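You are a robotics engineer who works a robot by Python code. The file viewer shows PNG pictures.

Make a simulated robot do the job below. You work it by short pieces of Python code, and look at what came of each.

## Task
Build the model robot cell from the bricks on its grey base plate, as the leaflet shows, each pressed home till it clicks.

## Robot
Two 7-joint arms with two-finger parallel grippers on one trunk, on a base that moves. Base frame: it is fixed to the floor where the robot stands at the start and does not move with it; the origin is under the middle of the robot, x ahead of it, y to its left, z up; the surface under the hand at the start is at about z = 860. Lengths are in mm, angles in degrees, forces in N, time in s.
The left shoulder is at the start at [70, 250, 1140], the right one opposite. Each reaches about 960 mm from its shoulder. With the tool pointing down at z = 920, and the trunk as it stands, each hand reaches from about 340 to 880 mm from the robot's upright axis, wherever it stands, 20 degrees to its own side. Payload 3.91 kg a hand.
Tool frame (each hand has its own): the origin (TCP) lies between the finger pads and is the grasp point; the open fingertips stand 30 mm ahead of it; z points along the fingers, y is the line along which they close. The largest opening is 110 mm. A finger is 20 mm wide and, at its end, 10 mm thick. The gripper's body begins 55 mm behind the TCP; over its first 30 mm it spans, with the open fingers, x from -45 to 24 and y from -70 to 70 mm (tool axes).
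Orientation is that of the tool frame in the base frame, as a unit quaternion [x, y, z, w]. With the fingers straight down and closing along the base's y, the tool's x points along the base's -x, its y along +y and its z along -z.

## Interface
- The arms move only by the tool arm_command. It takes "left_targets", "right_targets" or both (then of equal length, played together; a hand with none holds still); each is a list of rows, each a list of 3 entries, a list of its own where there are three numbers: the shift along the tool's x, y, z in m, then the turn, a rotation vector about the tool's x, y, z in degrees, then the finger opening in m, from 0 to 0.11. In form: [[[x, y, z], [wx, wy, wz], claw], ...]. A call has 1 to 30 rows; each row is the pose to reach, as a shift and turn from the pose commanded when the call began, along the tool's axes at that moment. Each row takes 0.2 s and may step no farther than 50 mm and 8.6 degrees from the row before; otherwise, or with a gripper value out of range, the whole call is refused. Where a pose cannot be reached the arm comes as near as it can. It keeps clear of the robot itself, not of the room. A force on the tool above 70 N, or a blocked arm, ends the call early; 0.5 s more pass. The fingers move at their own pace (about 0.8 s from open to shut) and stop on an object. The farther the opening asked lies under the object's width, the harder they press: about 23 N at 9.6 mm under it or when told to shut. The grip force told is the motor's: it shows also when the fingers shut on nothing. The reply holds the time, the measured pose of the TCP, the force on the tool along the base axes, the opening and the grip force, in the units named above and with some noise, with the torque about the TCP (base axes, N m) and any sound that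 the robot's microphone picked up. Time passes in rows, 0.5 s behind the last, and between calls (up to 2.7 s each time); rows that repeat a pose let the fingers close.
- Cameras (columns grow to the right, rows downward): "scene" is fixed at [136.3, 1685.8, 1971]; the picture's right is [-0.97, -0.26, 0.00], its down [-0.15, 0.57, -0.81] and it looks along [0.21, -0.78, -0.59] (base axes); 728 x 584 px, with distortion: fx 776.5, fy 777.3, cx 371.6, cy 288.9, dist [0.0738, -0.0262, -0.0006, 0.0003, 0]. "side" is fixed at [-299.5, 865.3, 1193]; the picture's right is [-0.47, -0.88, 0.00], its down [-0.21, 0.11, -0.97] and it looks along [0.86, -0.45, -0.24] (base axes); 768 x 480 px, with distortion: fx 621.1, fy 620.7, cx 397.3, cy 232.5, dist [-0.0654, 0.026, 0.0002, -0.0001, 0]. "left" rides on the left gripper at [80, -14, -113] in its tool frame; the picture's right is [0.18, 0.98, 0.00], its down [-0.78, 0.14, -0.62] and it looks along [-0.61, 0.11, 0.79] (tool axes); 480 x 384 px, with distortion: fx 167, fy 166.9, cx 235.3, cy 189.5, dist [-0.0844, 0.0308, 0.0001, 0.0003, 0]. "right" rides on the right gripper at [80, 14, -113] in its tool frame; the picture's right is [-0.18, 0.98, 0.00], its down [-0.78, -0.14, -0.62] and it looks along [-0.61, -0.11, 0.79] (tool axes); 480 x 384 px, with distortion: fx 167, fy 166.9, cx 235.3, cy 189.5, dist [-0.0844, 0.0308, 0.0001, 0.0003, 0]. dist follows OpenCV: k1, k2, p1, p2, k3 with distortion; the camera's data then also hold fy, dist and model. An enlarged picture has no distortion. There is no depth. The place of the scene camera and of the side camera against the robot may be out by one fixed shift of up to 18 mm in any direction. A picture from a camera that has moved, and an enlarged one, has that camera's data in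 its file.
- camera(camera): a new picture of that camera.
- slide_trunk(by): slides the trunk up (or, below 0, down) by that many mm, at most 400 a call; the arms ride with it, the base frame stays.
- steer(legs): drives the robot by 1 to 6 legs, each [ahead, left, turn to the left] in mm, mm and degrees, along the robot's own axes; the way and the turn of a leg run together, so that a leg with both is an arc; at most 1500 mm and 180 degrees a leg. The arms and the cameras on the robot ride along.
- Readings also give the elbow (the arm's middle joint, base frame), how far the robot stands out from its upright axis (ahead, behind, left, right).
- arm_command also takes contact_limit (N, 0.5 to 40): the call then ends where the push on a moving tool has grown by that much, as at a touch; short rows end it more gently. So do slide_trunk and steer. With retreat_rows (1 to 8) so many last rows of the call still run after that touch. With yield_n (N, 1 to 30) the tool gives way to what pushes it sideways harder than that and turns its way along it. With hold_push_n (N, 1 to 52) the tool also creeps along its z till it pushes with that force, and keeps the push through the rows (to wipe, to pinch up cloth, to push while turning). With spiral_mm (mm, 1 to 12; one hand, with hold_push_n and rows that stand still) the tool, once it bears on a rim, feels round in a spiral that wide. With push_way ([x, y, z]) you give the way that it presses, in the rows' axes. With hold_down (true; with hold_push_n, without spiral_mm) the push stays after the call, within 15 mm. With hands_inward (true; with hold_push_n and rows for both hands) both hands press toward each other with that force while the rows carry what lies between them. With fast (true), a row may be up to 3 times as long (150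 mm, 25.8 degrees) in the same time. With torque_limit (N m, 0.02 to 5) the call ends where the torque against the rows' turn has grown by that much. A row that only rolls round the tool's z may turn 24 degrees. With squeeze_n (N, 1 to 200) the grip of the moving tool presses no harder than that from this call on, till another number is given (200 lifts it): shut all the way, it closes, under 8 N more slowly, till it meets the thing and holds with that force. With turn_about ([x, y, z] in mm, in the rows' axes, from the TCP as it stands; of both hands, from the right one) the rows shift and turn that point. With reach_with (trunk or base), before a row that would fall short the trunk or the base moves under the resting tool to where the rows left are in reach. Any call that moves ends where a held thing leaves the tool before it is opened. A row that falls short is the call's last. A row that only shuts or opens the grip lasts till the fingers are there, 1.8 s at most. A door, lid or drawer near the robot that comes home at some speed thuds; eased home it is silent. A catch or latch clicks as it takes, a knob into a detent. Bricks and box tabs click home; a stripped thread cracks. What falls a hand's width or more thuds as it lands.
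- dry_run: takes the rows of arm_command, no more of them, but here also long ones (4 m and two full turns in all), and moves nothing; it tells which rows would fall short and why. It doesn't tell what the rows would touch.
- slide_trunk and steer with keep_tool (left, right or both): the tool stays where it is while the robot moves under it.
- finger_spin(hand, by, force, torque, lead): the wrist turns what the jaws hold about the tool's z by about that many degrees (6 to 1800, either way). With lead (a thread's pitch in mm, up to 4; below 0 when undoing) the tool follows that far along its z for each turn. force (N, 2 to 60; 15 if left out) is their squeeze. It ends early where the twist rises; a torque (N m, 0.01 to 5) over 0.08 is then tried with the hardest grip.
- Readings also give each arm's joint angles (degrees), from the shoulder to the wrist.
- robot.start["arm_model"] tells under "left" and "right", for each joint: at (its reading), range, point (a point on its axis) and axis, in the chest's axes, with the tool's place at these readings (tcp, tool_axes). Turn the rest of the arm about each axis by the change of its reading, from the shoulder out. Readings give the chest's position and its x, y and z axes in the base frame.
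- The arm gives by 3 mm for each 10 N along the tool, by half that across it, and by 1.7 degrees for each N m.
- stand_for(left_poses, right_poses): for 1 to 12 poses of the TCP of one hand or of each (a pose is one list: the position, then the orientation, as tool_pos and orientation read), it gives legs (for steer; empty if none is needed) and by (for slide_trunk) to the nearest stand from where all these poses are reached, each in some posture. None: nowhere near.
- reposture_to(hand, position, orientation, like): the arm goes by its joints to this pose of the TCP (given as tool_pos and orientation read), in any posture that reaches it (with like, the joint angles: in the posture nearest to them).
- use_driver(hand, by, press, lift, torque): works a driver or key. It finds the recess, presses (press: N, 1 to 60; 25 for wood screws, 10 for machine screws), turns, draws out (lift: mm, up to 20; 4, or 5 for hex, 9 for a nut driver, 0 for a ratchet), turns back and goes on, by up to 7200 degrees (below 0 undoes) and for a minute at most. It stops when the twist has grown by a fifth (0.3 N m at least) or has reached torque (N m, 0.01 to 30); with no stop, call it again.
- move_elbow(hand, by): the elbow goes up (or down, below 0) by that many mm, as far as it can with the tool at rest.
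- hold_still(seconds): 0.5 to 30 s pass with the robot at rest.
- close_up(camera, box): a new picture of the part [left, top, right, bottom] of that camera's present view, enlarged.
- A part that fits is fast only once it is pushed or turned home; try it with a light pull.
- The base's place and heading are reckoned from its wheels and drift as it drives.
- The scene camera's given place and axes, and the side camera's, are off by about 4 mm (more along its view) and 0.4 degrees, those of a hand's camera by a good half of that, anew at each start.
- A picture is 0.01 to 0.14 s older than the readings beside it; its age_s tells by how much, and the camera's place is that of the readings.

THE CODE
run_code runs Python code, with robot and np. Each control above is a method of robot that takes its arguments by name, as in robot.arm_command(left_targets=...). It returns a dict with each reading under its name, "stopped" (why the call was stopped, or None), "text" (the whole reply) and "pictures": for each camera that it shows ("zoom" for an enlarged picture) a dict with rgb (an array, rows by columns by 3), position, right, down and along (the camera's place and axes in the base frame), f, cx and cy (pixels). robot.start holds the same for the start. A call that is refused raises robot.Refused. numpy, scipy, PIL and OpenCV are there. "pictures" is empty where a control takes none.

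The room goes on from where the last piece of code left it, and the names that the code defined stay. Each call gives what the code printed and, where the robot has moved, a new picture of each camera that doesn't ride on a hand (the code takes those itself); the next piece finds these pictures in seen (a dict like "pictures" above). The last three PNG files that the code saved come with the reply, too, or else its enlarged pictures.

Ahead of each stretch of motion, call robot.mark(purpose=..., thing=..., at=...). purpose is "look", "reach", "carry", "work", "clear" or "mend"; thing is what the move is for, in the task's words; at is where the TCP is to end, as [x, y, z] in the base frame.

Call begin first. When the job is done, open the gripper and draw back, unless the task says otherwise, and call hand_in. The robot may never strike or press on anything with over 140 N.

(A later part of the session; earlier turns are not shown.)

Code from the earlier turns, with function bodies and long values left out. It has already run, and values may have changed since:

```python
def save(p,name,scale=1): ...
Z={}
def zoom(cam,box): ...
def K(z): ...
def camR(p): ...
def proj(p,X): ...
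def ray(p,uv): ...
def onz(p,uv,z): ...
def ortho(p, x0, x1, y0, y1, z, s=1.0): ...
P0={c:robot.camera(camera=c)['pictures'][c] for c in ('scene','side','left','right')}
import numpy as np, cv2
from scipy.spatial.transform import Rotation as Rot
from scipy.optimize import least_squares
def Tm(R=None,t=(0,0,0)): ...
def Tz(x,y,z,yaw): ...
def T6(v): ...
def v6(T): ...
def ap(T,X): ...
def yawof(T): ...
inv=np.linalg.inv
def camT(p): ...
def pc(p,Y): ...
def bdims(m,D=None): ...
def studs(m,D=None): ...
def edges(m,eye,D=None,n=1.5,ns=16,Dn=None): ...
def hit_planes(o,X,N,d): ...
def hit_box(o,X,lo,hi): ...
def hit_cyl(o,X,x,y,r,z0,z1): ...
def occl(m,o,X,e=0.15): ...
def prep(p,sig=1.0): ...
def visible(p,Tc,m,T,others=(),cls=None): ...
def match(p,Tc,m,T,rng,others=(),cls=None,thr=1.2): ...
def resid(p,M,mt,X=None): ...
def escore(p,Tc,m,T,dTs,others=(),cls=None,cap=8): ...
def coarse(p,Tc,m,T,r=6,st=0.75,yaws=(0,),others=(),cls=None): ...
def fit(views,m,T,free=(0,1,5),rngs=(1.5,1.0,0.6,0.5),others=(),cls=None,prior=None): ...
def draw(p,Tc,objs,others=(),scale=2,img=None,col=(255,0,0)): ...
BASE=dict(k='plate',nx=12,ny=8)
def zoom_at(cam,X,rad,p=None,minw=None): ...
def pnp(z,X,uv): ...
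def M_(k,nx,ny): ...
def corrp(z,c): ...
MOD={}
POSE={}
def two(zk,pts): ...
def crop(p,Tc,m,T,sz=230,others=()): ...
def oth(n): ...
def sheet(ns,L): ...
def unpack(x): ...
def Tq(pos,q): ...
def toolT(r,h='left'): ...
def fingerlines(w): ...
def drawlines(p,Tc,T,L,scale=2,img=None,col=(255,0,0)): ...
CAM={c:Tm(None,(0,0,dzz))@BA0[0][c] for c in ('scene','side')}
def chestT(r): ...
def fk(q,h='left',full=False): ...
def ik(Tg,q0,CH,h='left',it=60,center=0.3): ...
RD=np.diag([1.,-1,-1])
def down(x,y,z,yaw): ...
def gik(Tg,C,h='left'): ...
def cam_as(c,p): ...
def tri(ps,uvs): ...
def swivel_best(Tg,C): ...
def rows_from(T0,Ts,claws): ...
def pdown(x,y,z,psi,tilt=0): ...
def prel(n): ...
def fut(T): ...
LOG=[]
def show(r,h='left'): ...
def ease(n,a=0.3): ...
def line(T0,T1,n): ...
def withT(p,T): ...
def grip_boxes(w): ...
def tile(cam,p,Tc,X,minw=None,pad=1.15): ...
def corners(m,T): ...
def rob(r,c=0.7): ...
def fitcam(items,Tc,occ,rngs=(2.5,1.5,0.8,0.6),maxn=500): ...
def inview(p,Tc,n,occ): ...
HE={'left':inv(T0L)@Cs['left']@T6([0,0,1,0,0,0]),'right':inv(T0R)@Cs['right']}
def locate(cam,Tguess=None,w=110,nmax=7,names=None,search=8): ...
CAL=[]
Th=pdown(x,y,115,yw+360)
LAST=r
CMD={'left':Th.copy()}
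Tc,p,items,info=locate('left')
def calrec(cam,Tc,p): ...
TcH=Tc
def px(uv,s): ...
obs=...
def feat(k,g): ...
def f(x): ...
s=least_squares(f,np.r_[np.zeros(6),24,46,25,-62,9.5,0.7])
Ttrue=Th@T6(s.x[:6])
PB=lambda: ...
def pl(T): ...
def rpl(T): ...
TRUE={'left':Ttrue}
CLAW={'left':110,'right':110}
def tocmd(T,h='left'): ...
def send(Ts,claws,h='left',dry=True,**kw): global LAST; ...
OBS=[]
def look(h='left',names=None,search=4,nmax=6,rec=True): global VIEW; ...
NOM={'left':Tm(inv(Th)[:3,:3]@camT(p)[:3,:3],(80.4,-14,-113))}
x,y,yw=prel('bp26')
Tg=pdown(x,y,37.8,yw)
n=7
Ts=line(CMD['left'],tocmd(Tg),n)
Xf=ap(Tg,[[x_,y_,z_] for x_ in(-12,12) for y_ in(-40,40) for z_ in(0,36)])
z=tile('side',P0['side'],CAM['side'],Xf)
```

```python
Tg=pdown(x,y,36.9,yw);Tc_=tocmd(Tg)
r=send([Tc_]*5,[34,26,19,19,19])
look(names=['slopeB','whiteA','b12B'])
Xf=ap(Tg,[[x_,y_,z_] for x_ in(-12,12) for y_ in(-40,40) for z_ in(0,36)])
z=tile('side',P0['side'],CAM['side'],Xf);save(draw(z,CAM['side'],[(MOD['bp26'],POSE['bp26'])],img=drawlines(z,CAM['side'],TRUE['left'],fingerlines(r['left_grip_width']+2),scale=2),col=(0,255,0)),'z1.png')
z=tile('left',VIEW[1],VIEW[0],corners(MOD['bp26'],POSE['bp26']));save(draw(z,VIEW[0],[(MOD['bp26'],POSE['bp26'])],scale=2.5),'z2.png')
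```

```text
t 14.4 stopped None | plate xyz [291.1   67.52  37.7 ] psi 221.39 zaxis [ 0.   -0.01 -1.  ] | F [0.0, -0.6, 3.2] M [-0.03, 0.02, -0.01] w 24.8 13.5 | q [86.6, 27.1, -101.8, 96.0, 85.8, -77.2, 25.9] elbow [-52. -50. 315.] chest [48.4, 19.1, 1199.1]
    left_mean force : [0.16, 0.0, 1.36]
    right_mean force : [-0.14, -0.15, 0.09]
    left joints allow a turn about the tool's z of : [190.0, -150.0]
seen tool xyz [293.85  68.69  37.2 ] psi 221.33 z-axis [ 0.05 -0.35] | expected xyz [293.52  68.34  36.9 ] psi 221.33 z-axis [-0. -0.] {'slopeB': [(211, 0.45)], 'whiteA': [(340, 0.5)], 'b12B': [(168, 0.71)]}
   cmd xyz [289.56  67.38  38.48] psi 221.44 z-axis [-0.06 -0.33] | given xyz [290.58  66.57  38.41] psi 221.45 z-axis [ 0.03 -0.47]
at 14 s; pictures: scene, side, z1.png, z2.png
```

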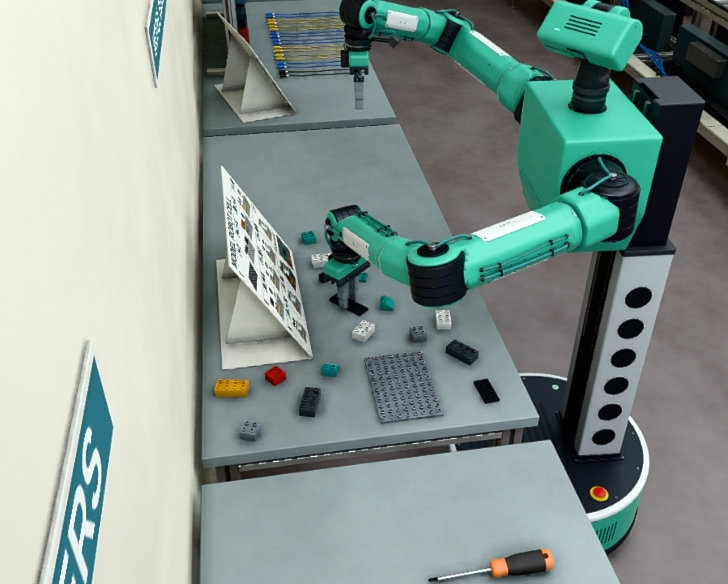

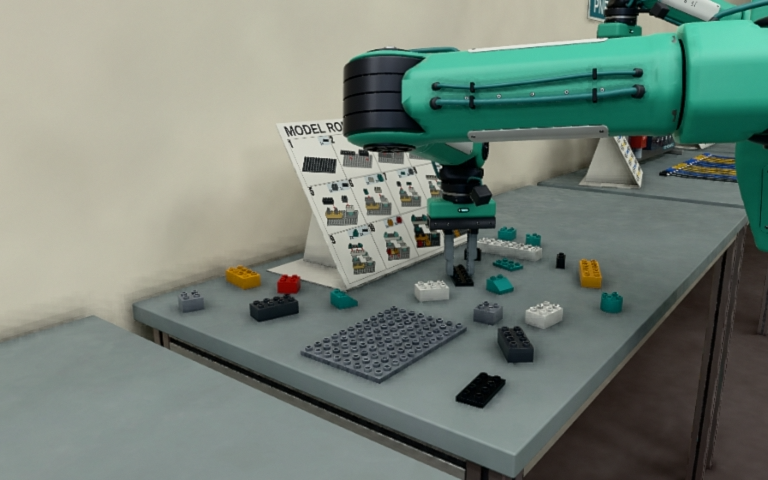

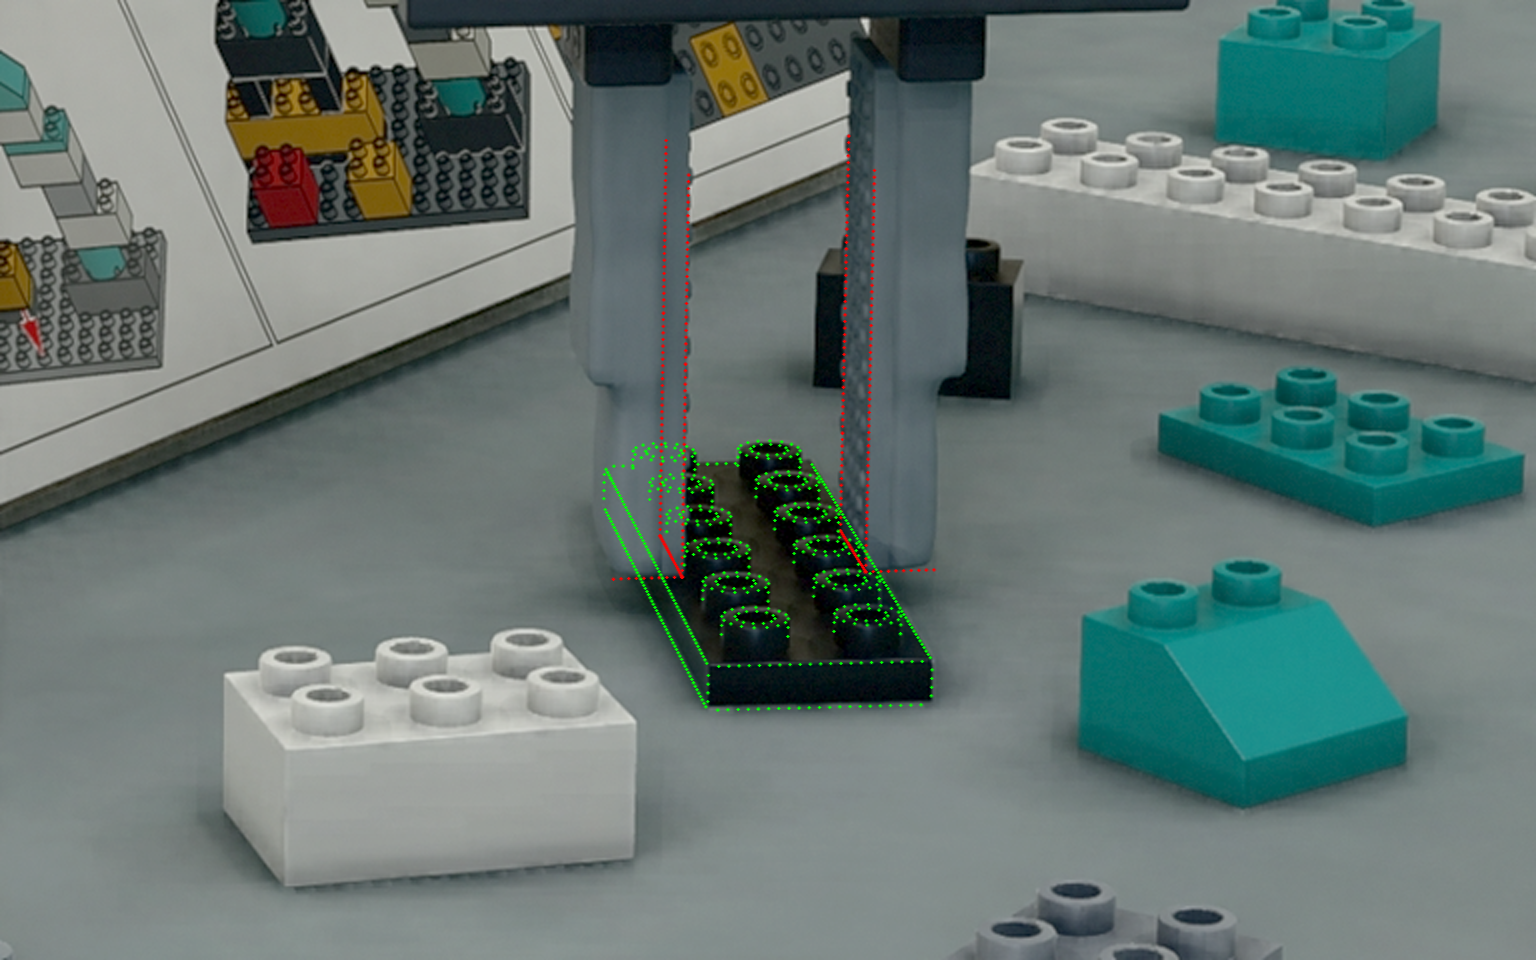

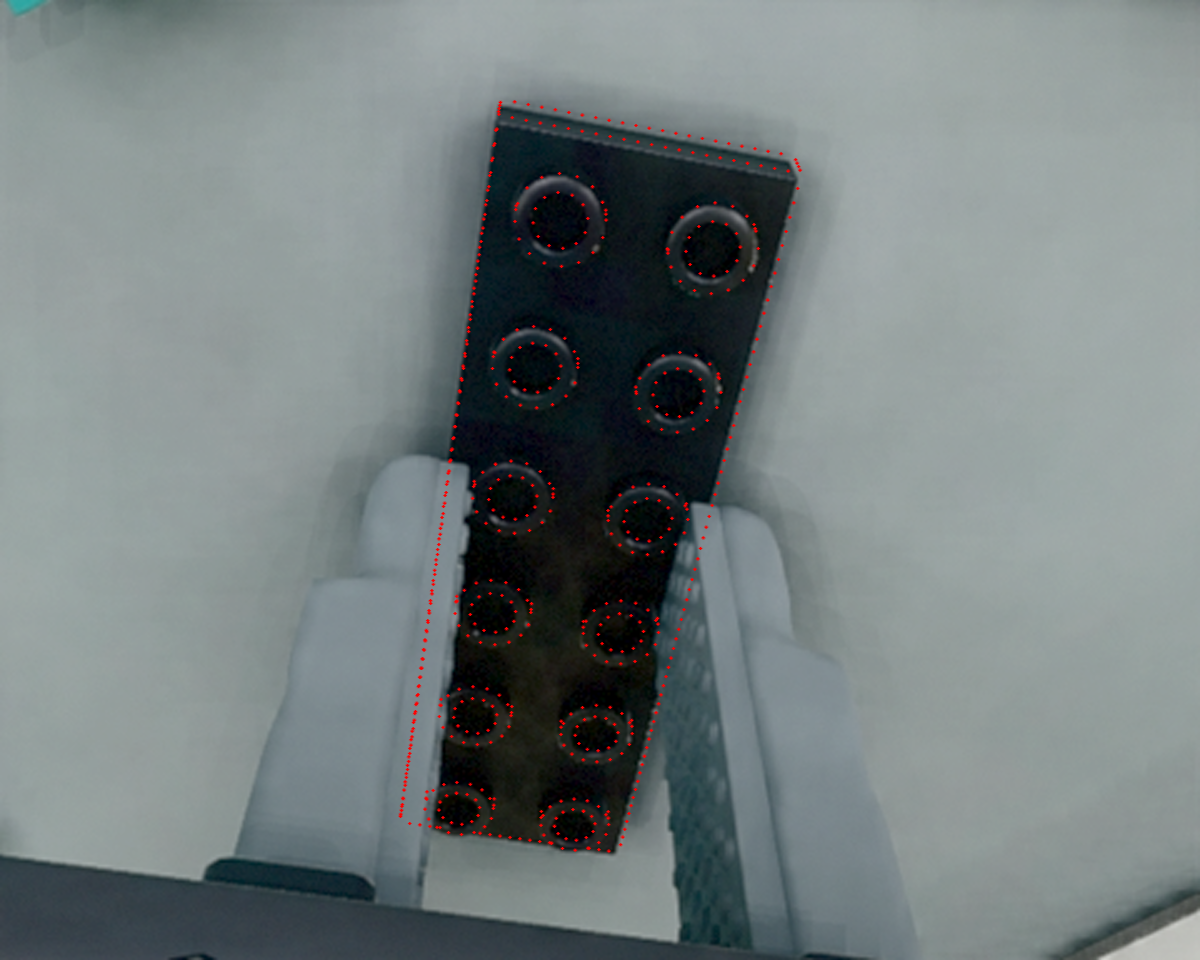

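```python
PF=POSE['base'].copy()
def pdown(x,y,z,psi,tilt=0): return PF@down(x,y,z,psi)@Tm(Rot.from_euler('y',-tilt,degrees=True).as_matrix())
def prel(n):
    T=inv(PF)@POSE[n];return T[0,3],T[1,3],yawof(T)
def pl(T):
    P=inv(PF)@T;return 'xyz %s psi %.2f z-axis %s'%(P[:3,3].round(2),yawof(P)%360,np.degrees(P[:2,2]).round(2))
def boxpts(lo,hi,st=6):
    g=[np.linspace(a,b,max(2,int((b-a)/st)+2)) for a,b in zip(lo,hi)];X=np.stack(np.meshgrid(*g,indexing='ij'),-1).reshape(-1,3)
    return X[((X==np.array(lo))|(X==np.array(hi))).any(1)]
def handpts(w,h='left'):
    P=[]
    for s in(-1,1):
        ys=sorted([s*w/2,s*(w/2+10.5)]);P.append(boxpts((-10,ys[0],6),(10,ys[1],30),5))
        ys=sorted([s*w/2,s*(w/2+15)]);P.append(boxpts((-11,ys[0],-55),(11,ys[1],6),8))
    cy=-14 if h=='left' else 14
    P+=[boxpts((-24,-70,-105),(24,70,-55),9),boxpts((-45,-25,-115),(-24,25,-66),9),boxpts((-42,-42,-240),(42,42,-105),14),boxpts((45,cy-24,-150),(108,cy+24,-98),10)]
    return np.vstack(P)
LEAF=PF@Tm(Rot.from_euler('x',-np.degrees(np.arctan2(146,263)),degrees=True).as_matrix(),(0,181,2))
def obstacles(skip=()):
    O=[]
    for n in MOD:
        if n in skip: continue
        a,b,h=bdims(MOD[n]);O.append((n,inv(POSE[n]),np.array([-a,-b,0]),np.array([a,b,h+4.5])))
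    O+=[('leaflet',inv(LEAF),np.array([118,-1,0]),np.array([546,5,303])),('foot',inv(PF),np.array([118,181,0]),np.array([546,372,4])),('stand',inv(PF),np.array([180,290,0]),np.array([485,350,190])),
        ('table',inv(PF),np.array([-900,-255,-40]),np.array([1300,410,0])),('wall',inv(PF),np.array([-900,410,-40]),np.array([1300,600,2000]))]
    return O
def clearance(X,O):
    best=(1e9,None);c=X.mean(0);R=np.linalg.norm(X-c,axis=1).max()
    for n,Ti,lo,hi in O:
        cc=ap(Ti,c)
        if np.linalg.norm(np.maximum(0,np.maximum(lo-cc,cc-hi)))-R>best[0]: continue
        Y=ap(Ti,X);e=np.maximum(lo-Y,Y-hi);d=(np.linalg.norm(np.maximum(e,0),axis=1)+np.minimum(e.max(1),0)).min()
        if d<best[0]: best=(d,n)
    return best
def curve(T0,T1,a,b,via=None,dpsi=None,N=300,v0=4,v1=6):
    """smooth arch from T0 to T1, vertical at both ends"""
    from scipy.interpolate import BSpline
    p0,p1=T0[:3,3],T1[:3,3];up=np.array([0,0,1.])
    C=[p0,p0+up*a*0.5,p0+up*a]+([np.array(v) for v in via] if via is not None else [(p0+up*a)*.7+(p1+up*b)*.3,(p0+up*a)*.3+(p1+up*b)*.7])+[p1+up*b,p1+up*b*0.5,p1]
    C=np.array(C);k=3;kn=np.r_[[0]*k,np.linspace(0,1,len(C)-k+1),[1]*k];X=BSpline(kn,C,k)(np.linspace(0,1,N))
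    hs=np.r_[0,np.cumsum(np.linalg.norm(np.diff(X[:,:2],axis=0),axis=1))];u=hs/hs[-1] if hs[-1]>1 else np.linspace(0,1,N)
    if dpsi is None: dpsi=(yawof(T1)-yawof(T0)+180)%360-180
    Rz=Rot.from_euler('z',(dpsi*u)[:,None],degrees=True);Re=Rot.from_matrix(T0[:3,:3].T@Rot.from_euler('z',-dpsi,degrees=True).as_matrix()@T1[:3,:3]).as_rotvec()
    R=Rz.as_matrix()@T0[:3,:3]@Rot.from_rotvec(u[:,None]*Re).as_matrix()
    return [Tm(R[i],X[i]) for i in range(N)]
def timed(Ts,vmax=44,wmax=8,a=0.3,nmax=30):
    d=np.array([max(np.linalg.norm(B[:3,3]-A[:3,3])/vmax,np.degrees(np.linalg.norm(cv2.Rodrigues(A[:3,:3].T@B[:3,:3])[0]))/wmax) for A,B in zip(Ts[:-1],Ts[1:])])
    s=np.r_[0,np.cumsum(d+1e-9)]
    for aa in (a,0.22,0.15,0.1):
        for n in range(3,nmax+1):
            e=ease(n,aa)
            if np.diff(np.r_[0,e]).max()*s[-1]<=1: break
        else: continue
        break
    else: raise RuntimeError('too long')
    out=[]
    for v in e*s[-1]:
        i=min(np.searchsorted(s,v),len(s)-1);i0=max(i-1,0);f=(v-s[i0])/(s[i]-s[i0]+1e-12)
        out.append(Ts[i0]@T6(v6(inv(Ts[i0])@Ts[i])*min(f,1)))
    out[-1]=Ts[-1];return out
def check(T0,Ts,claws,held=None,skip=(),h='left',w0=None):
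    O=obstacles(skip);res=[];prev=T0;pw=CLAW[h] if w0 is None else w0
    hp=None
    if held is not None:
        a,b,hh=bdims(MOD[held[0]]);hp=ap(held[1],boxpts((-a,-b,0),(a,b,hh),5))
    for T,w in zip(Ts,claws):
        bb=(1e9,None)
        for f in (0.5,1):
            Tm_=prev@T6(v6(inv(prev)@T)*f);X=handpts(w if held is None else LAST[h+'_grip_width'],h)
            if hp is not None: X=np.vstack([X,hp])
            c=clearance(ap(Tm_,X),O);bb=min(bb,c,key=lambda q:q[0])
        res.append('%.0f %s'%bb);prev=T
    print('clear:',', '.join(res))
def qtrack(Ts,h='left'):
    q=np.array(LAST[h+'_joint angles']);C=chestT(LAST);out=[]
    for T in Ts:
        q,e,mg=ik(T,q,C,h,it=14,center=0.05);out.append((e,mg,q))
    k=int(np.argmin([o[1] for o in out]));print('ik: worst err %.1f, least margin %.0f at row %d, end q %s'%(max(o[0] for o in out),out[k][1],k,out[-1][2].round(0)))
def grid(c0,c1,r0,r1,z,yaw=0): return Tz((c0+c1+1)*8-96,(r0+r1+1)*8-64,z,yaw)
HP_,HB_=6.4,19.2
GOAL={'bp26':grid(0,5,3,4,HP_),'darkB':grid(8,11,3,4,HP_),'yel26':grid(0,5,3,4,2*HP_),'roundB':grid(9,10,3,4,HP_+HB_),
'b12A':grid(4,4,3,4,2*HP_+HB_),'b12B':grid(1,1,3,4,2*HP_+HB_),'whiteB':grid(9,11,3,4,HP_+2*HB_),
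'darkA':grid(1,4,3,4,2*HP_+2*HB_),'greyB':grid(9,10,3,4,HP_+3*HB_),'roundA':grid(2,3,3,4,2*HP_+3*HB_),'whiteA':grid(8,10,3,4,HP_+4*HB_),
'greyA':grid(2,3,3,4,2*HP_+4*HB_),'tealp':grid(8,10,3,4,HP_+5*HB_),'white28':grid(2,9,3,4,2*HP_+5*HB_),
'bp24':grid(4,7,3,4,2*HP_+6*HB_),'slopeA':grid(8,9,3,4,2*HP_+6*HB_),'slopeB':grid(2,3,3,4,2*HP_+6*HB_,180),
'red':grid(1,2,0,1,HP_),'yel22':grid(5,6,0,1,HP_)}
BUILT=[]
def goalpose(n,G,psi):
    """brick's seat pose, taking the symmetric twin that gives the tool the heading psi"""
    k=MOD[n];sy=[0] if k['k']=='slope' else ([0,90,180,270] if k['nx']==k['ny'] else [0,180])
    c=[POSE['base']@GOAL[n]@Tz(0,0,0,a) for a in sy]
    return min(c,key=lambda T:abs((yawof(inv(PF)@T@inv(G))-psi+180)%360-180))
def fitheld(n,G,h='left',free=range(6),prior=(3,1,2,1,2,1),srch=1.5):
    Tc,p,_=VIEW;Tt=Tc@inv(HE[h]);T=Tt@G;m=MOD[n]
    z=tile(h,p,Tc,corners(m,T),pad=1.2);occ=[(b,Tt) for b in grip_boxes(LAST[h+'_grip_width']+1.6)]
    if srch: T,_=coarse(z,Tc,m,T,r=srch,st=0.3,others=occ)
    T,info=fit([(z,Tc)],m,T,free=free,others=occ,prior=prior,rngs=(1.2,0.8,0.5,0.4))
    G2=inv(Tt)@T;print('held',n,'in tool',G2[:3,3].round(2),'rot',Rot.from_matrix(RD@G2[:3,:3]).as_euler('xyz',degrees=True).round(2),info)
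    return G2,z,occ
# steady the turn offset
ROFF={'left':Rot.from_matrix([inv(o['cmd'][:3,:3])@o['true'][:3,:3] for o in OBS]+[inv(Th[:3,:3])@Ttrue[:3,:3]]).mean().as_matrix()}
def tocmd(T,h='left'): return Tm(T[:3,:3]@ROFF[h].T,T[:3,3]+CMD[h][:3,3]-TRUE[h][:3,3])
n='bp26';HELD=[n]
GR,z,occ=fitheld(n,inv(TRUE['left'])@POSE[n])
Gs=goalpose(n,GR,180);Thov=Tm(None,(0,0,8))@Gs@inv(GR);print(pl(Thov))
Ts=timed(curve(TRUE['left'],Thov,55,45));print(len(Ts));check(TRUE['left'],Ts,[19]*len(Ts),(n,GR),skip=[n]);qtrack([tocmd(T) for T in Ts])
```

```text
held bp26 in tool [-0.42 -0.16 37.65] rot [ 0.34  0.84 -0.16] {'rms': 0.45, 'n': 409, 'nvis': 489}
xyz [-47.87  -0.07  52.05] psi 180.17 z-axis [-0.84  0.34]
13
clear: 3 table, 19 table, 29 whiteA, 29 whiteA, 31 whiteA, 32 whiteA, 33 whiteA, 41 whiteA, 47 base, 46 base, 35 base, 12 base, 3 base
ik: worst err 0.0, least margin 29 at row 9, end q [  87.   75. -102.  114.   82.  -77.  -45.]
at 14 s; pictures: 180_zoom.png
```

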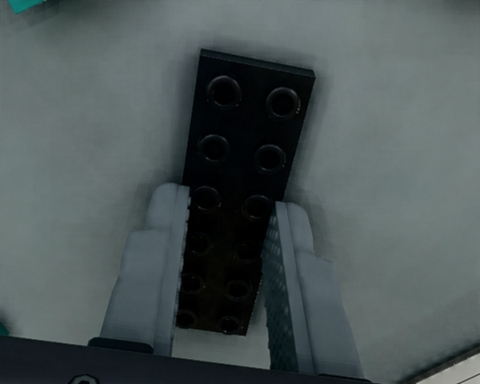

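```python
GR,z,occ=fitheld(n,inv(TRUE['left'])@POSE[n],free=(0,1,5),prior=None)
Gs=goalpose(n,GR,180);Thov=Tm(None,(0,0,8))@Gs@inv(GR);print(pl(Thov))
Ts=timed(curve(TRUE['left'],Thov,55,45))
robot.mark(purpose='carry',thing='black 2x6 plate',at=(Gs@inv(GR))[:3,3].round().tolist())
r=send([tocmd(T) for T in Ts],[19]*len(Ts))
def plate_tiles(h,p,Tc):
    out=[]
    for xs in((-96,0),(0,96)):
        for ys in((-64,0),(0,64)):
            out.append((tile(h,p,Tc,ap(POSE['base'],[[a,b,c] for a in xs for b in ys for c in(6,11)]),pad=1.0),'base'))
    return out
def look_site(n=None,G=None,h='left',search=4,rec=True):
    """camera against the base plate and what is built on it"""
    global VIEW
    p=robot.camera(camera=h)['pictures'][h];Tt=TRUE[h];Tc=Tt@HE[h]
    if n: POSE[n]=Tt@G
    occ=[(b,Tt) for b in grip_boxes(LAST[h+'_grip_width']+1.6)]
    items=plate_tiles(h,p,Tc)+[(tile(h,p,Tc,corners(MOD[k],POSE[k]),pad=1.3),k) for k in BUILT[-4:] if inview(p,Tc,k,occ)>0.4]
    g=np.arange(-search,search+.1,0.5);sh=[np.array([a,b,0]) for a in g for b in g];sc=0
    for z,k in items[:4]:
        try: sc=sc+np.nan_to_num(escore(z,Tc,MOD[k],POSE[k],[Tm(None,d)@POSE[k] for d in sh],oth(k)+occ))
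        except cv2.error: pass
    Tc=Tm(None,-sh[int(np.argmax(sc))])@Tc
    for rngs in((1.5,1.0),(0.6,0.5)):
        Tt=Tc@inv(HE[h]);occ=[(b,Tt) for b in grip_boxes(LAST[h+'_grip_width']+1.6)]
        if n: POSE[n]=Tt@G
        Tc,info=fitcam(items,Tc,occ,rngs=rngs,maxn=400)
    T=Tc@inv(HE[h]);print('seen tool',pl(T),'| expected',pl(TRUE[h]),info)
    Gv=camT(p)@inv(NOM[h]);print('   cmd',pl(CMD[h]),'| given',pl(Gv))
    TRUE[h]=T;VIEW=(Tc,p,items)
    if n: POSE[n]=T@G
    if rec: OBS.append(dict(h=h,cmd=CMD[h].copy(),true=T.copy(),given=Gv,r={k:v for k,v in LAST.items() if k!='pictures'}))
look_site(n,GR)
G2,z,occ=fitheld(n,GR,free=(0,1,5),prior=None);G3,z,occ=fitheld(n,GR)
print('brick in seat frame',v6(inv(Gs)@TRUE['left']@G2).round(2),v6(inv(Gs)@TRUE['left']@G3).round(2))
POSE[n]=TRUE['left']@G2
save(draw(z,VIEW[0],[(MOD[n],POSE[n]),(BASE,POSE['base'])],others=occ,scale=2.5),'z1.png')
zs=tile('side',P0['side'],CAM['side'],corners(MOD[n],POSE[n]),pad=1.3);save(draw(zs,CAM['side'],[(MOD[n],POSE[n])],scale=2),'z2.png')
```

```text
held bp26 in tool [-0.   -0.14 37.2 ] rot [-0.29  0.19 -0.12] {'rms': 0.48, 'n': 413, 'nvis': 494}
xyz [-47.88   0.33  51.6 ] psi 180.12 z-axis [-0.19 -0.29]
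t 18.2 stopped None | plate xyz [-51.63  -0.78  52.5 ] psi 180.41 zaxis [-0.0046 -0.0077 -1.    ] | F [-0.2, -0.1, 0.5] M [-0.01, -0.01, -0.01] w 24.8 13.1 | q [86.6, 74.9, -102.0, 113.7, 82.9, -76.8, -45.2] elbow [-288. -276.  332.] chest [47.1, 20.5, 1203.4]
    left joints allow a turn about the tool's z of : [120.0, -210.0]
seen tool xyz [-49.33   1.76  50.63] psi 180.24 z-axis [-0.13 -0.42] | expected xyz [-47.88   0.33  51.6 ] psi 180.10 z-axis [-0.22 -0.45] {'base': [(400, 0.48), (400, 0.43), (82, 0.38), (39, 0.42)]}
   cmd xyz [-52.17  -0.98  52.88] psi 180.21 z-axis [-0.29 -0.36] | given xyz [-51.56  -3.63  52.48] psi 180.45 z-axis [-0.06 -0.55]
held bp26 in tool [-1.00e-02 -1.90e-01  3.72e+01] rot [-0.29  0.19 -0.19] {'rms': 0.53, 'n': 410, 'nvis': 498}
held bp26 in tool [-0.72 -0.12 38.28] rot [-0.09  0.88 -0.17] {'rms': 0.51, 'n': 415, 'nvis': 491}
brick in seat frame [ 1.41 -1.3   7.03  0.13  0.06  0.05] [ 0.69 -1.36  5.95  0.33  0.74  0.08]
at 18 s; pictures: scene, side, z1.png, z2.png
```

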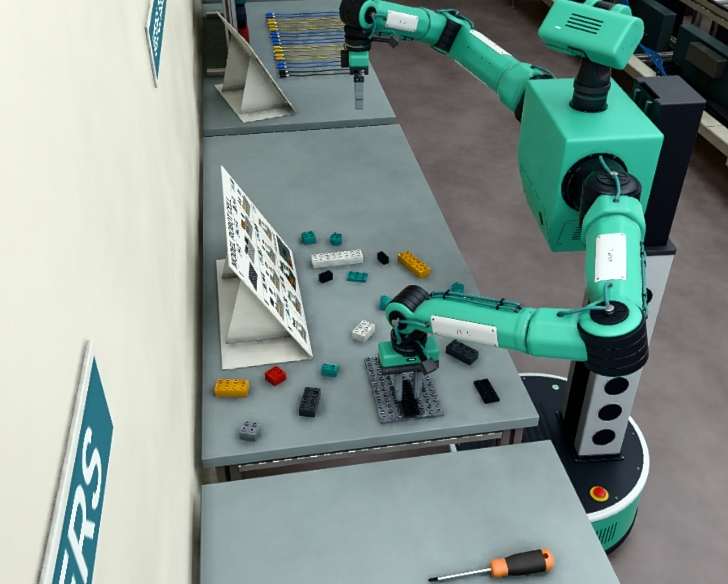

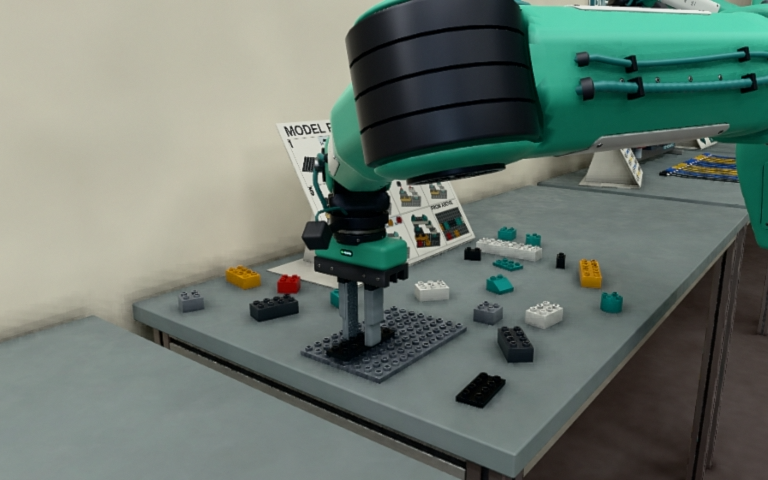

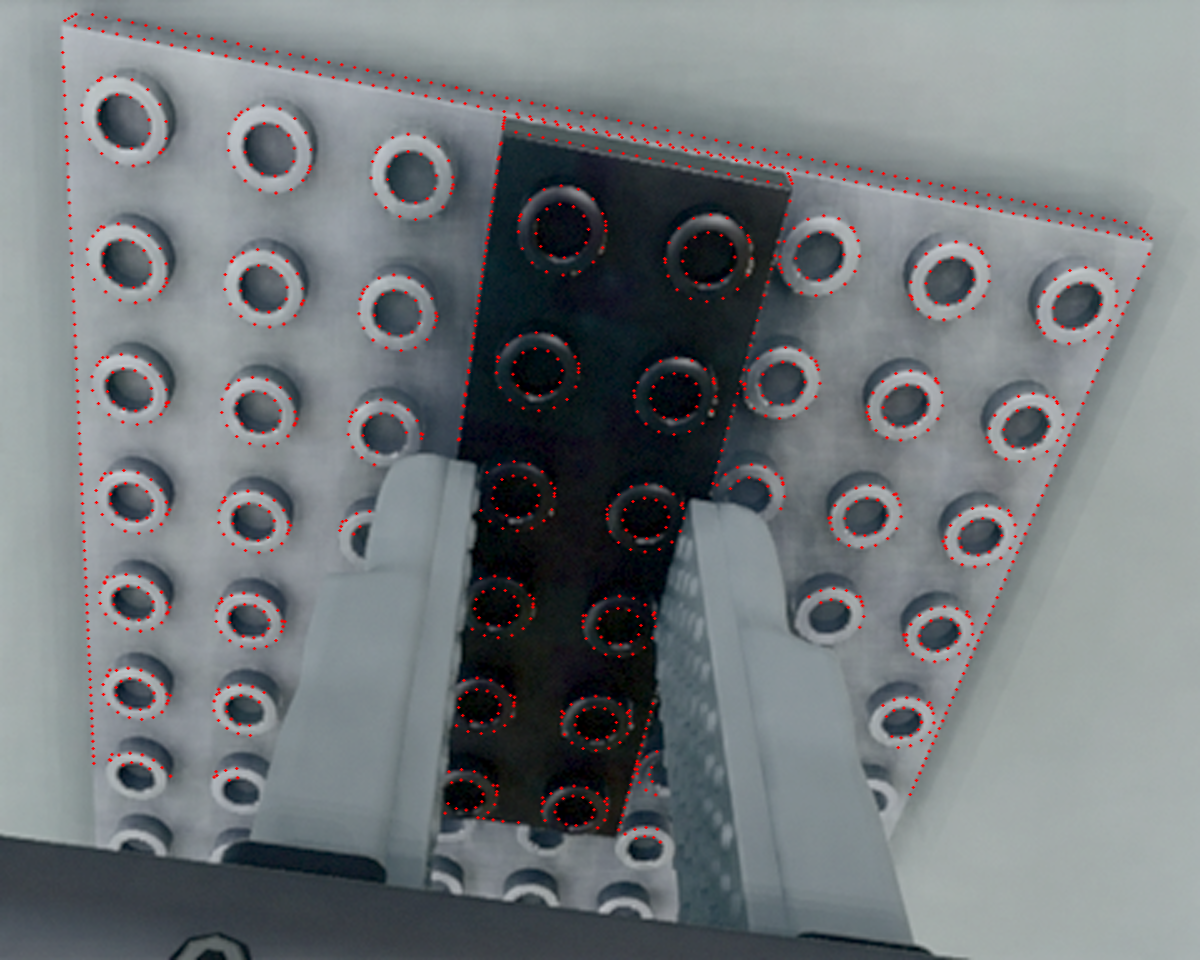

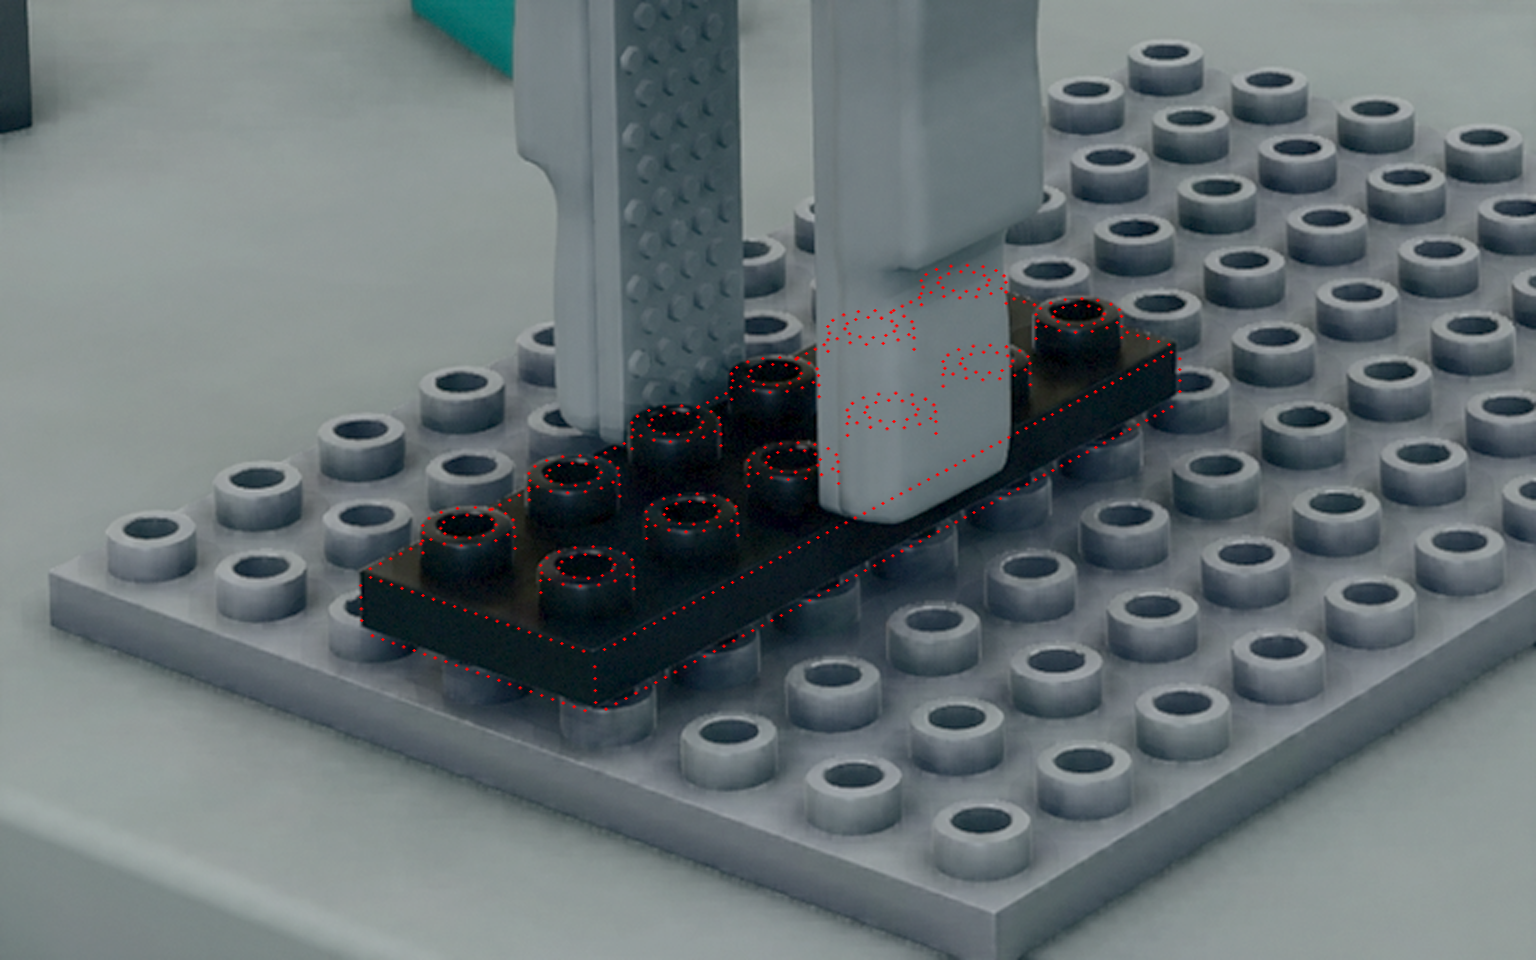

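```python
def seatrows(G,Gs,zs,h='left'):
    """command poses: the brick's centre over the seat at heights zs; tilt as commanded, yaw trimmed"""
    B=TRUE[h]@G;e=(yawof(Gs)-yawof(B)+180)%360-180
    Rz=Rot.from_euler('z',e if abs(e)>0.15 else 0,degrees=True).as_matrix();out=[]
    for zz in zs:
        pt=Gs[:3,3]+[0,0,zz]+Rz@(TRUE[h][:3,3]-B[:3,3])
        out.append(Tm(Rz@CMD[h][:3,:3],CMD[h][:3,3]+pt-TRUE[h][:3,3]))
    return out
GR=G2
Ts=seatrows(GR,Gs,[6.2,5.6,5,4.2,3.4,2.6,1.8,1,0.2,-0.6])
robot.mark(purpose='work',thing='black 2x6 plate',at=(Gs@inv(GR))[:3,3].round().tolist())
r=send(Ts,[19]*len(Ts),contact_limit=4);print(r['text'])
look_site(n,GR,rec=False)
G2,z,occ=fitheld(n,GR,free=(0,1,5),prior=None)
print('brick in seat frame',v6(inv(Gs)@TRUE['left']@G2).round(2))
POSE[n]=TRUE['left']@G2
zs=tile('side',P0['side'],CAM['side'],corners(MOD[n],POSE[n]),pad=1.3);save(draw(zs,CAM['side'],[(MOD[n],POSE[n])],scale=2),'z2.png')
```

```text
t 20.6 stopped stopped in row 9 (left hand): the force on the tool changed by as much as was asked; the commanded pose now lies on the row's line, as far along as the tool got | plate xyz [-51.2   -1.97  48.9 ] psi 180.5 zaxis [-0.0067 -0.0043 -1.    ] | F [0.0, -1.0, -0.9] M [0.06, 0.03, 0.01] w 24.8 13.5 | q [89.6, 74.6, -105.6, 113.8, 83.2, -75.9, -44.8] elbow [-288. -271.  336.] chest [47.0, 19.5, 1199.2]
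    left joints allow a turn about the tool's z of : [120.0, -210.0]
    stopped in row 9 (left hand) : the force on the tool changed by as much as was asked; the commanded pose now lies on the row's line, as far along as the tool got
t: 20.6
left_tool_pos: [350.8, 576.9, 906.7]
left_orientation: [0.533, 0.846, 0.0, -0.004]
left_ft_force: [0.0, -1.0, -0.9]
left_ft_torque: [0.06, 0.03, 0.01]
left_grip_width: 24.8
left_grasp_force: 13.5
left_joint angles: [89.6, 74.6, -105.6, 113.8, 83.2, -75.9, -44.8]
left_elbow: [6.7, 677.4, 1194.1]
right_tool_pos: [659.5, -155.1, 1206.9]
right_orientation: [-0.15, 0.989, -0.001, -0.001]
right_ft_force: [0.1, 0.6, -1.0]
right_ft_torque: [-0.02, 0.01, 0.01]
right_grip_width: 110.3
right_grasp_force: 0.0
right_joint angles: [109.9, 64.0, -84.6, 104.6, -75.1, 110.2, -133.2]
right_elbow: [485.8, -459.9, 1270.4]
left joints allow a turn about the tool's z of: [120.0, -210.0]
trunk travel left (down, up): [-635.0, 305.0]
robot x, y, heading: [38.4, 18.6, 20.4]
stands out: [575.0, 290.0, 707.0, 676.0]
chest position: [47.0, 19.5, 1199.2]
chest axes: [[0.9374, 0.3482, -0.0031], [-0.3482, 0.9374, -0.0002], [0.0029, 0.0013, 1.0]]
stopped in row 9 (left hand): the force on the tool changed by as much as was asked; the commanded pose now lies on the row's line, as far along as the tool got
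seen tool xyz [-44.99  -0.09  44.06] psi 179.92 z-axis [-0.82 -0.72] | expected xyz [-47.92   0.46  43.  ] psi 180.24 z-axis [-0.13 -0.42] {'base': [(400, 0.6), (365, 0.58), (40, 0.59), (24, 1.02)]}
   cmd xyz [-50.76  -2.28  45.26] psi 180.21 z-axis [-0.29 -0.36] | given xyz [-50.01  -2.05  48.5 ] psi 180.39 z-axis [-0.12 -0.54]
held bp26 in tool [ 0.06 -0.13 37.2 ] rot [-0.29  0.19 -0.12] {'rms': 0.49, 'n': 421, 'nvis': 503}
brick in seat frame [-2.42  0.69  0.47  0.43 -0.63 -0.2 ]
at 21 s; pictures: scene, side, z2.png
```

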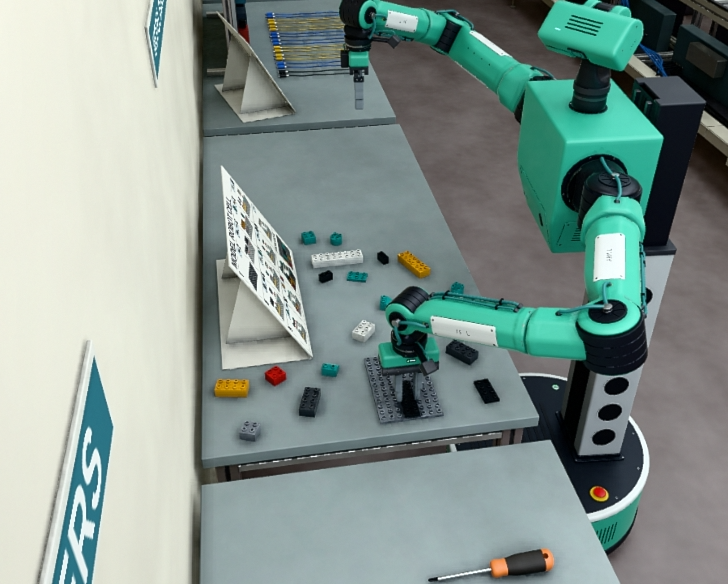

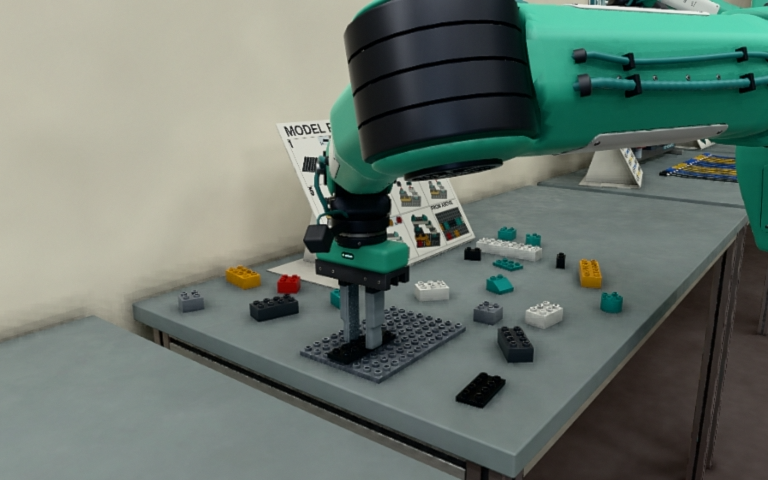

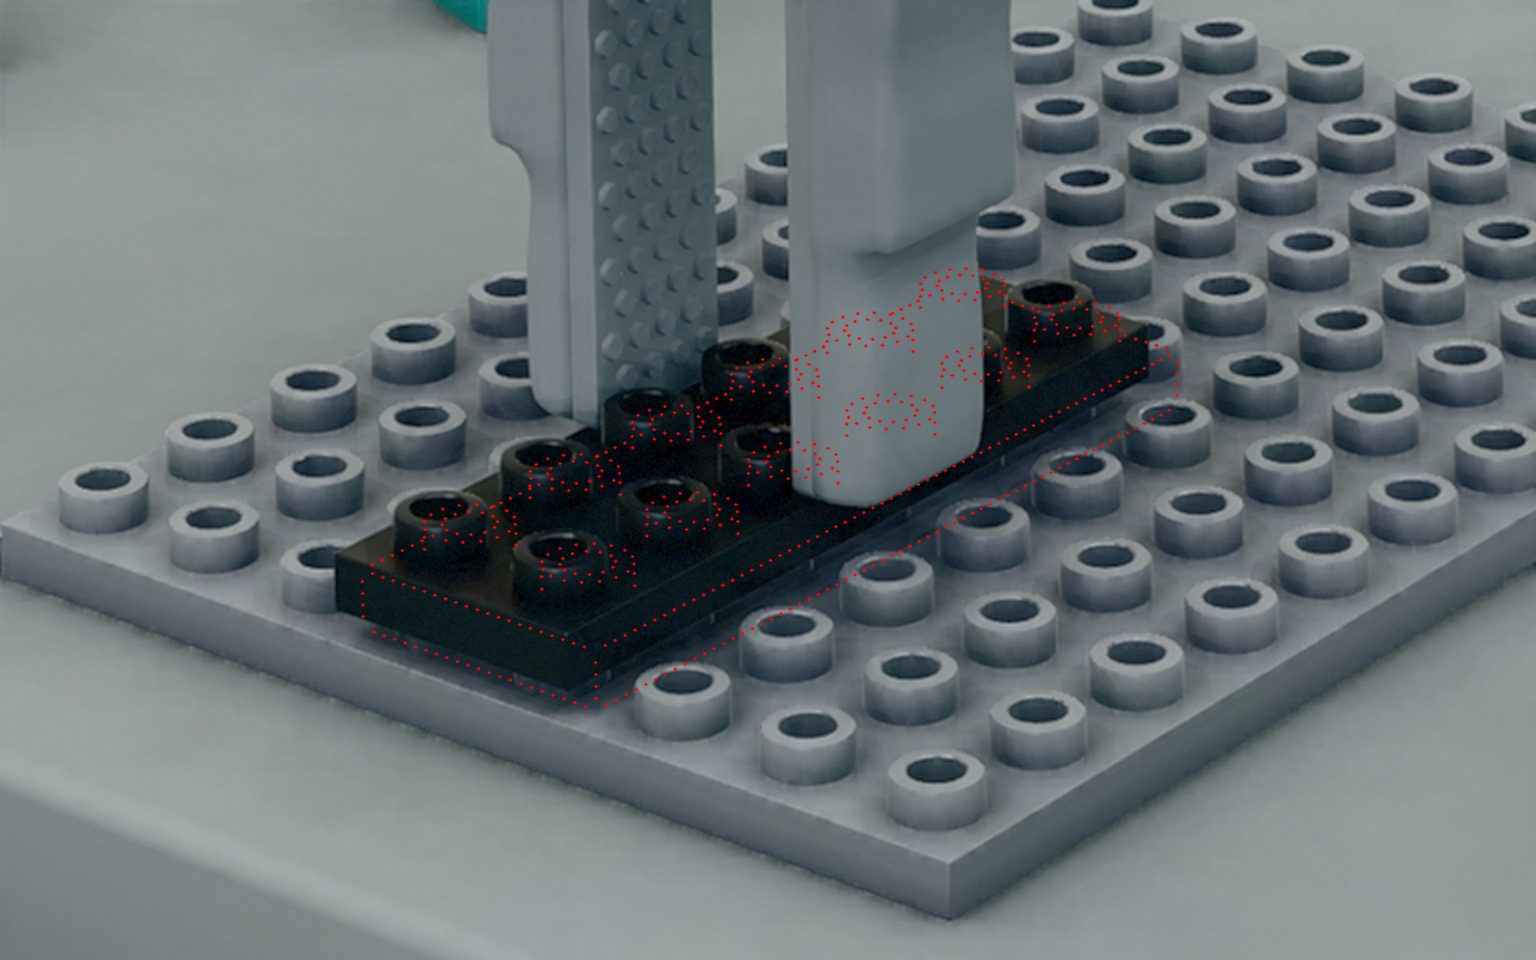

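```python
def move_base(Tn):
    D=Tn@inv(POSE['base'])
    for k in ['base']+BUILT: POSE[k]=D@POSE[k]
def armocc(h='left'):
    return [(b,TRUE[h]) for b in grip_boxes(LAST[h+'_grip_width']+2)]+[(dict(k='box',lo=(-50,-50,-300),hi=(110,50,-95)),TRUE[h])]
def track_base(verbose=True):
    z=tile('side',P0['side'],CAM['side'],corners(BASE,POSE['base']),pad=1.05);occ=oth('base')+armocc()
    T,_=coarse(z,CAM['side'],BASE,POSE['base'],r=3,st=0.5,others=occ)
    T,info=fit([(z,CAM['side'])],BASE,T,others=occ,rngs=(1.2,0.8,0.5))
    move_base(T)
    if verbose: print('base plate',v6(inv(PF)@T).round(2),info)
    return z
def zguess(h='left'):
    """after a stop: the height from the camera's given place"""
    p=robot.camera(camera=h)['pictures'][h];Gv=camT(p)@inv(NOM[h])
    o=[q for q in OBS if q['h']==h][-3:];dz=np.mean([q['true'][2,3]-q['given'][2,3] for q in o]);d=Gv[2,3]+dz-TRUE[h][2,3]
    TRUE[h]=Tm(None,(0,0,d))@TRUE[h];CMD[h]=Tm(None,(0,0,d))@CMD[h]
o=OBS[-1];TRUE['left']=Tm(o['true'][:3,:3],o['true'][:3,3]+CMD['left'][:3,3]-o['cmd'][:3,3])
zguess();POSE[n]=TRUE['left']@GR
z=track_base();Gs=goalpose(n,GR,180)
dprev=TRUE['left'][2,3]
look_site(n,GR,rec=False);CMD['left'][2,3]+=TRUE['left'][2,3]-dprev
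G2,z,occ=fitheld(n,GR,free=(0,1,5),prior=None)
print('brick in seat frame',v6(inv(Gs)@TRUE['left']@G2).round(2))
POSE[n]=TRUE['left']@G2
zs=tile('side',P0['side'],CAM['side'],corners(MOD[n],POSE[n]),pad=1.3);save(draw(zs,CAM['side'],[(MOD[n],POSE[n]),(BASE,POSE['base'])],armocc(),scale=2),'z2.png')
```

```text
base plate [-0.58  0.72  0.    0.    0.    0.19] {'rms': 0.44, 'n': 2419, 'nvis': 2575}
seen tool xyz [-48.3    0.97  46.75] psi 180.21 z-axis [-0.28 -0.45] | expected xyz [-47.92   0.46  47.07] psi 180.24 z-axis [-0.13 -0.42] {'base': [(400, 0.45), (400, 0.44), (60, 0.44), (35, 0.42)]}
   cmd xyz [-50.76  -2.28  49.32] psi 180.21 z-axis [-0.29 -0.36] | given xyz [-50.01  -2.05  48.5 ] psi 180.39 z-axis [-0.12 -0.54]
held bp26 in tool [ 0.06 -0.14 37.2 ] rot [-0.29  0.19 -0.13] {'rms': 0.49, 'n': 424, 'nvis': 504}
brick in seat frame [-0.04  0.02  3.15  0.16 -0.09 -0.11]
at 21 s; pictures: z2.png
```

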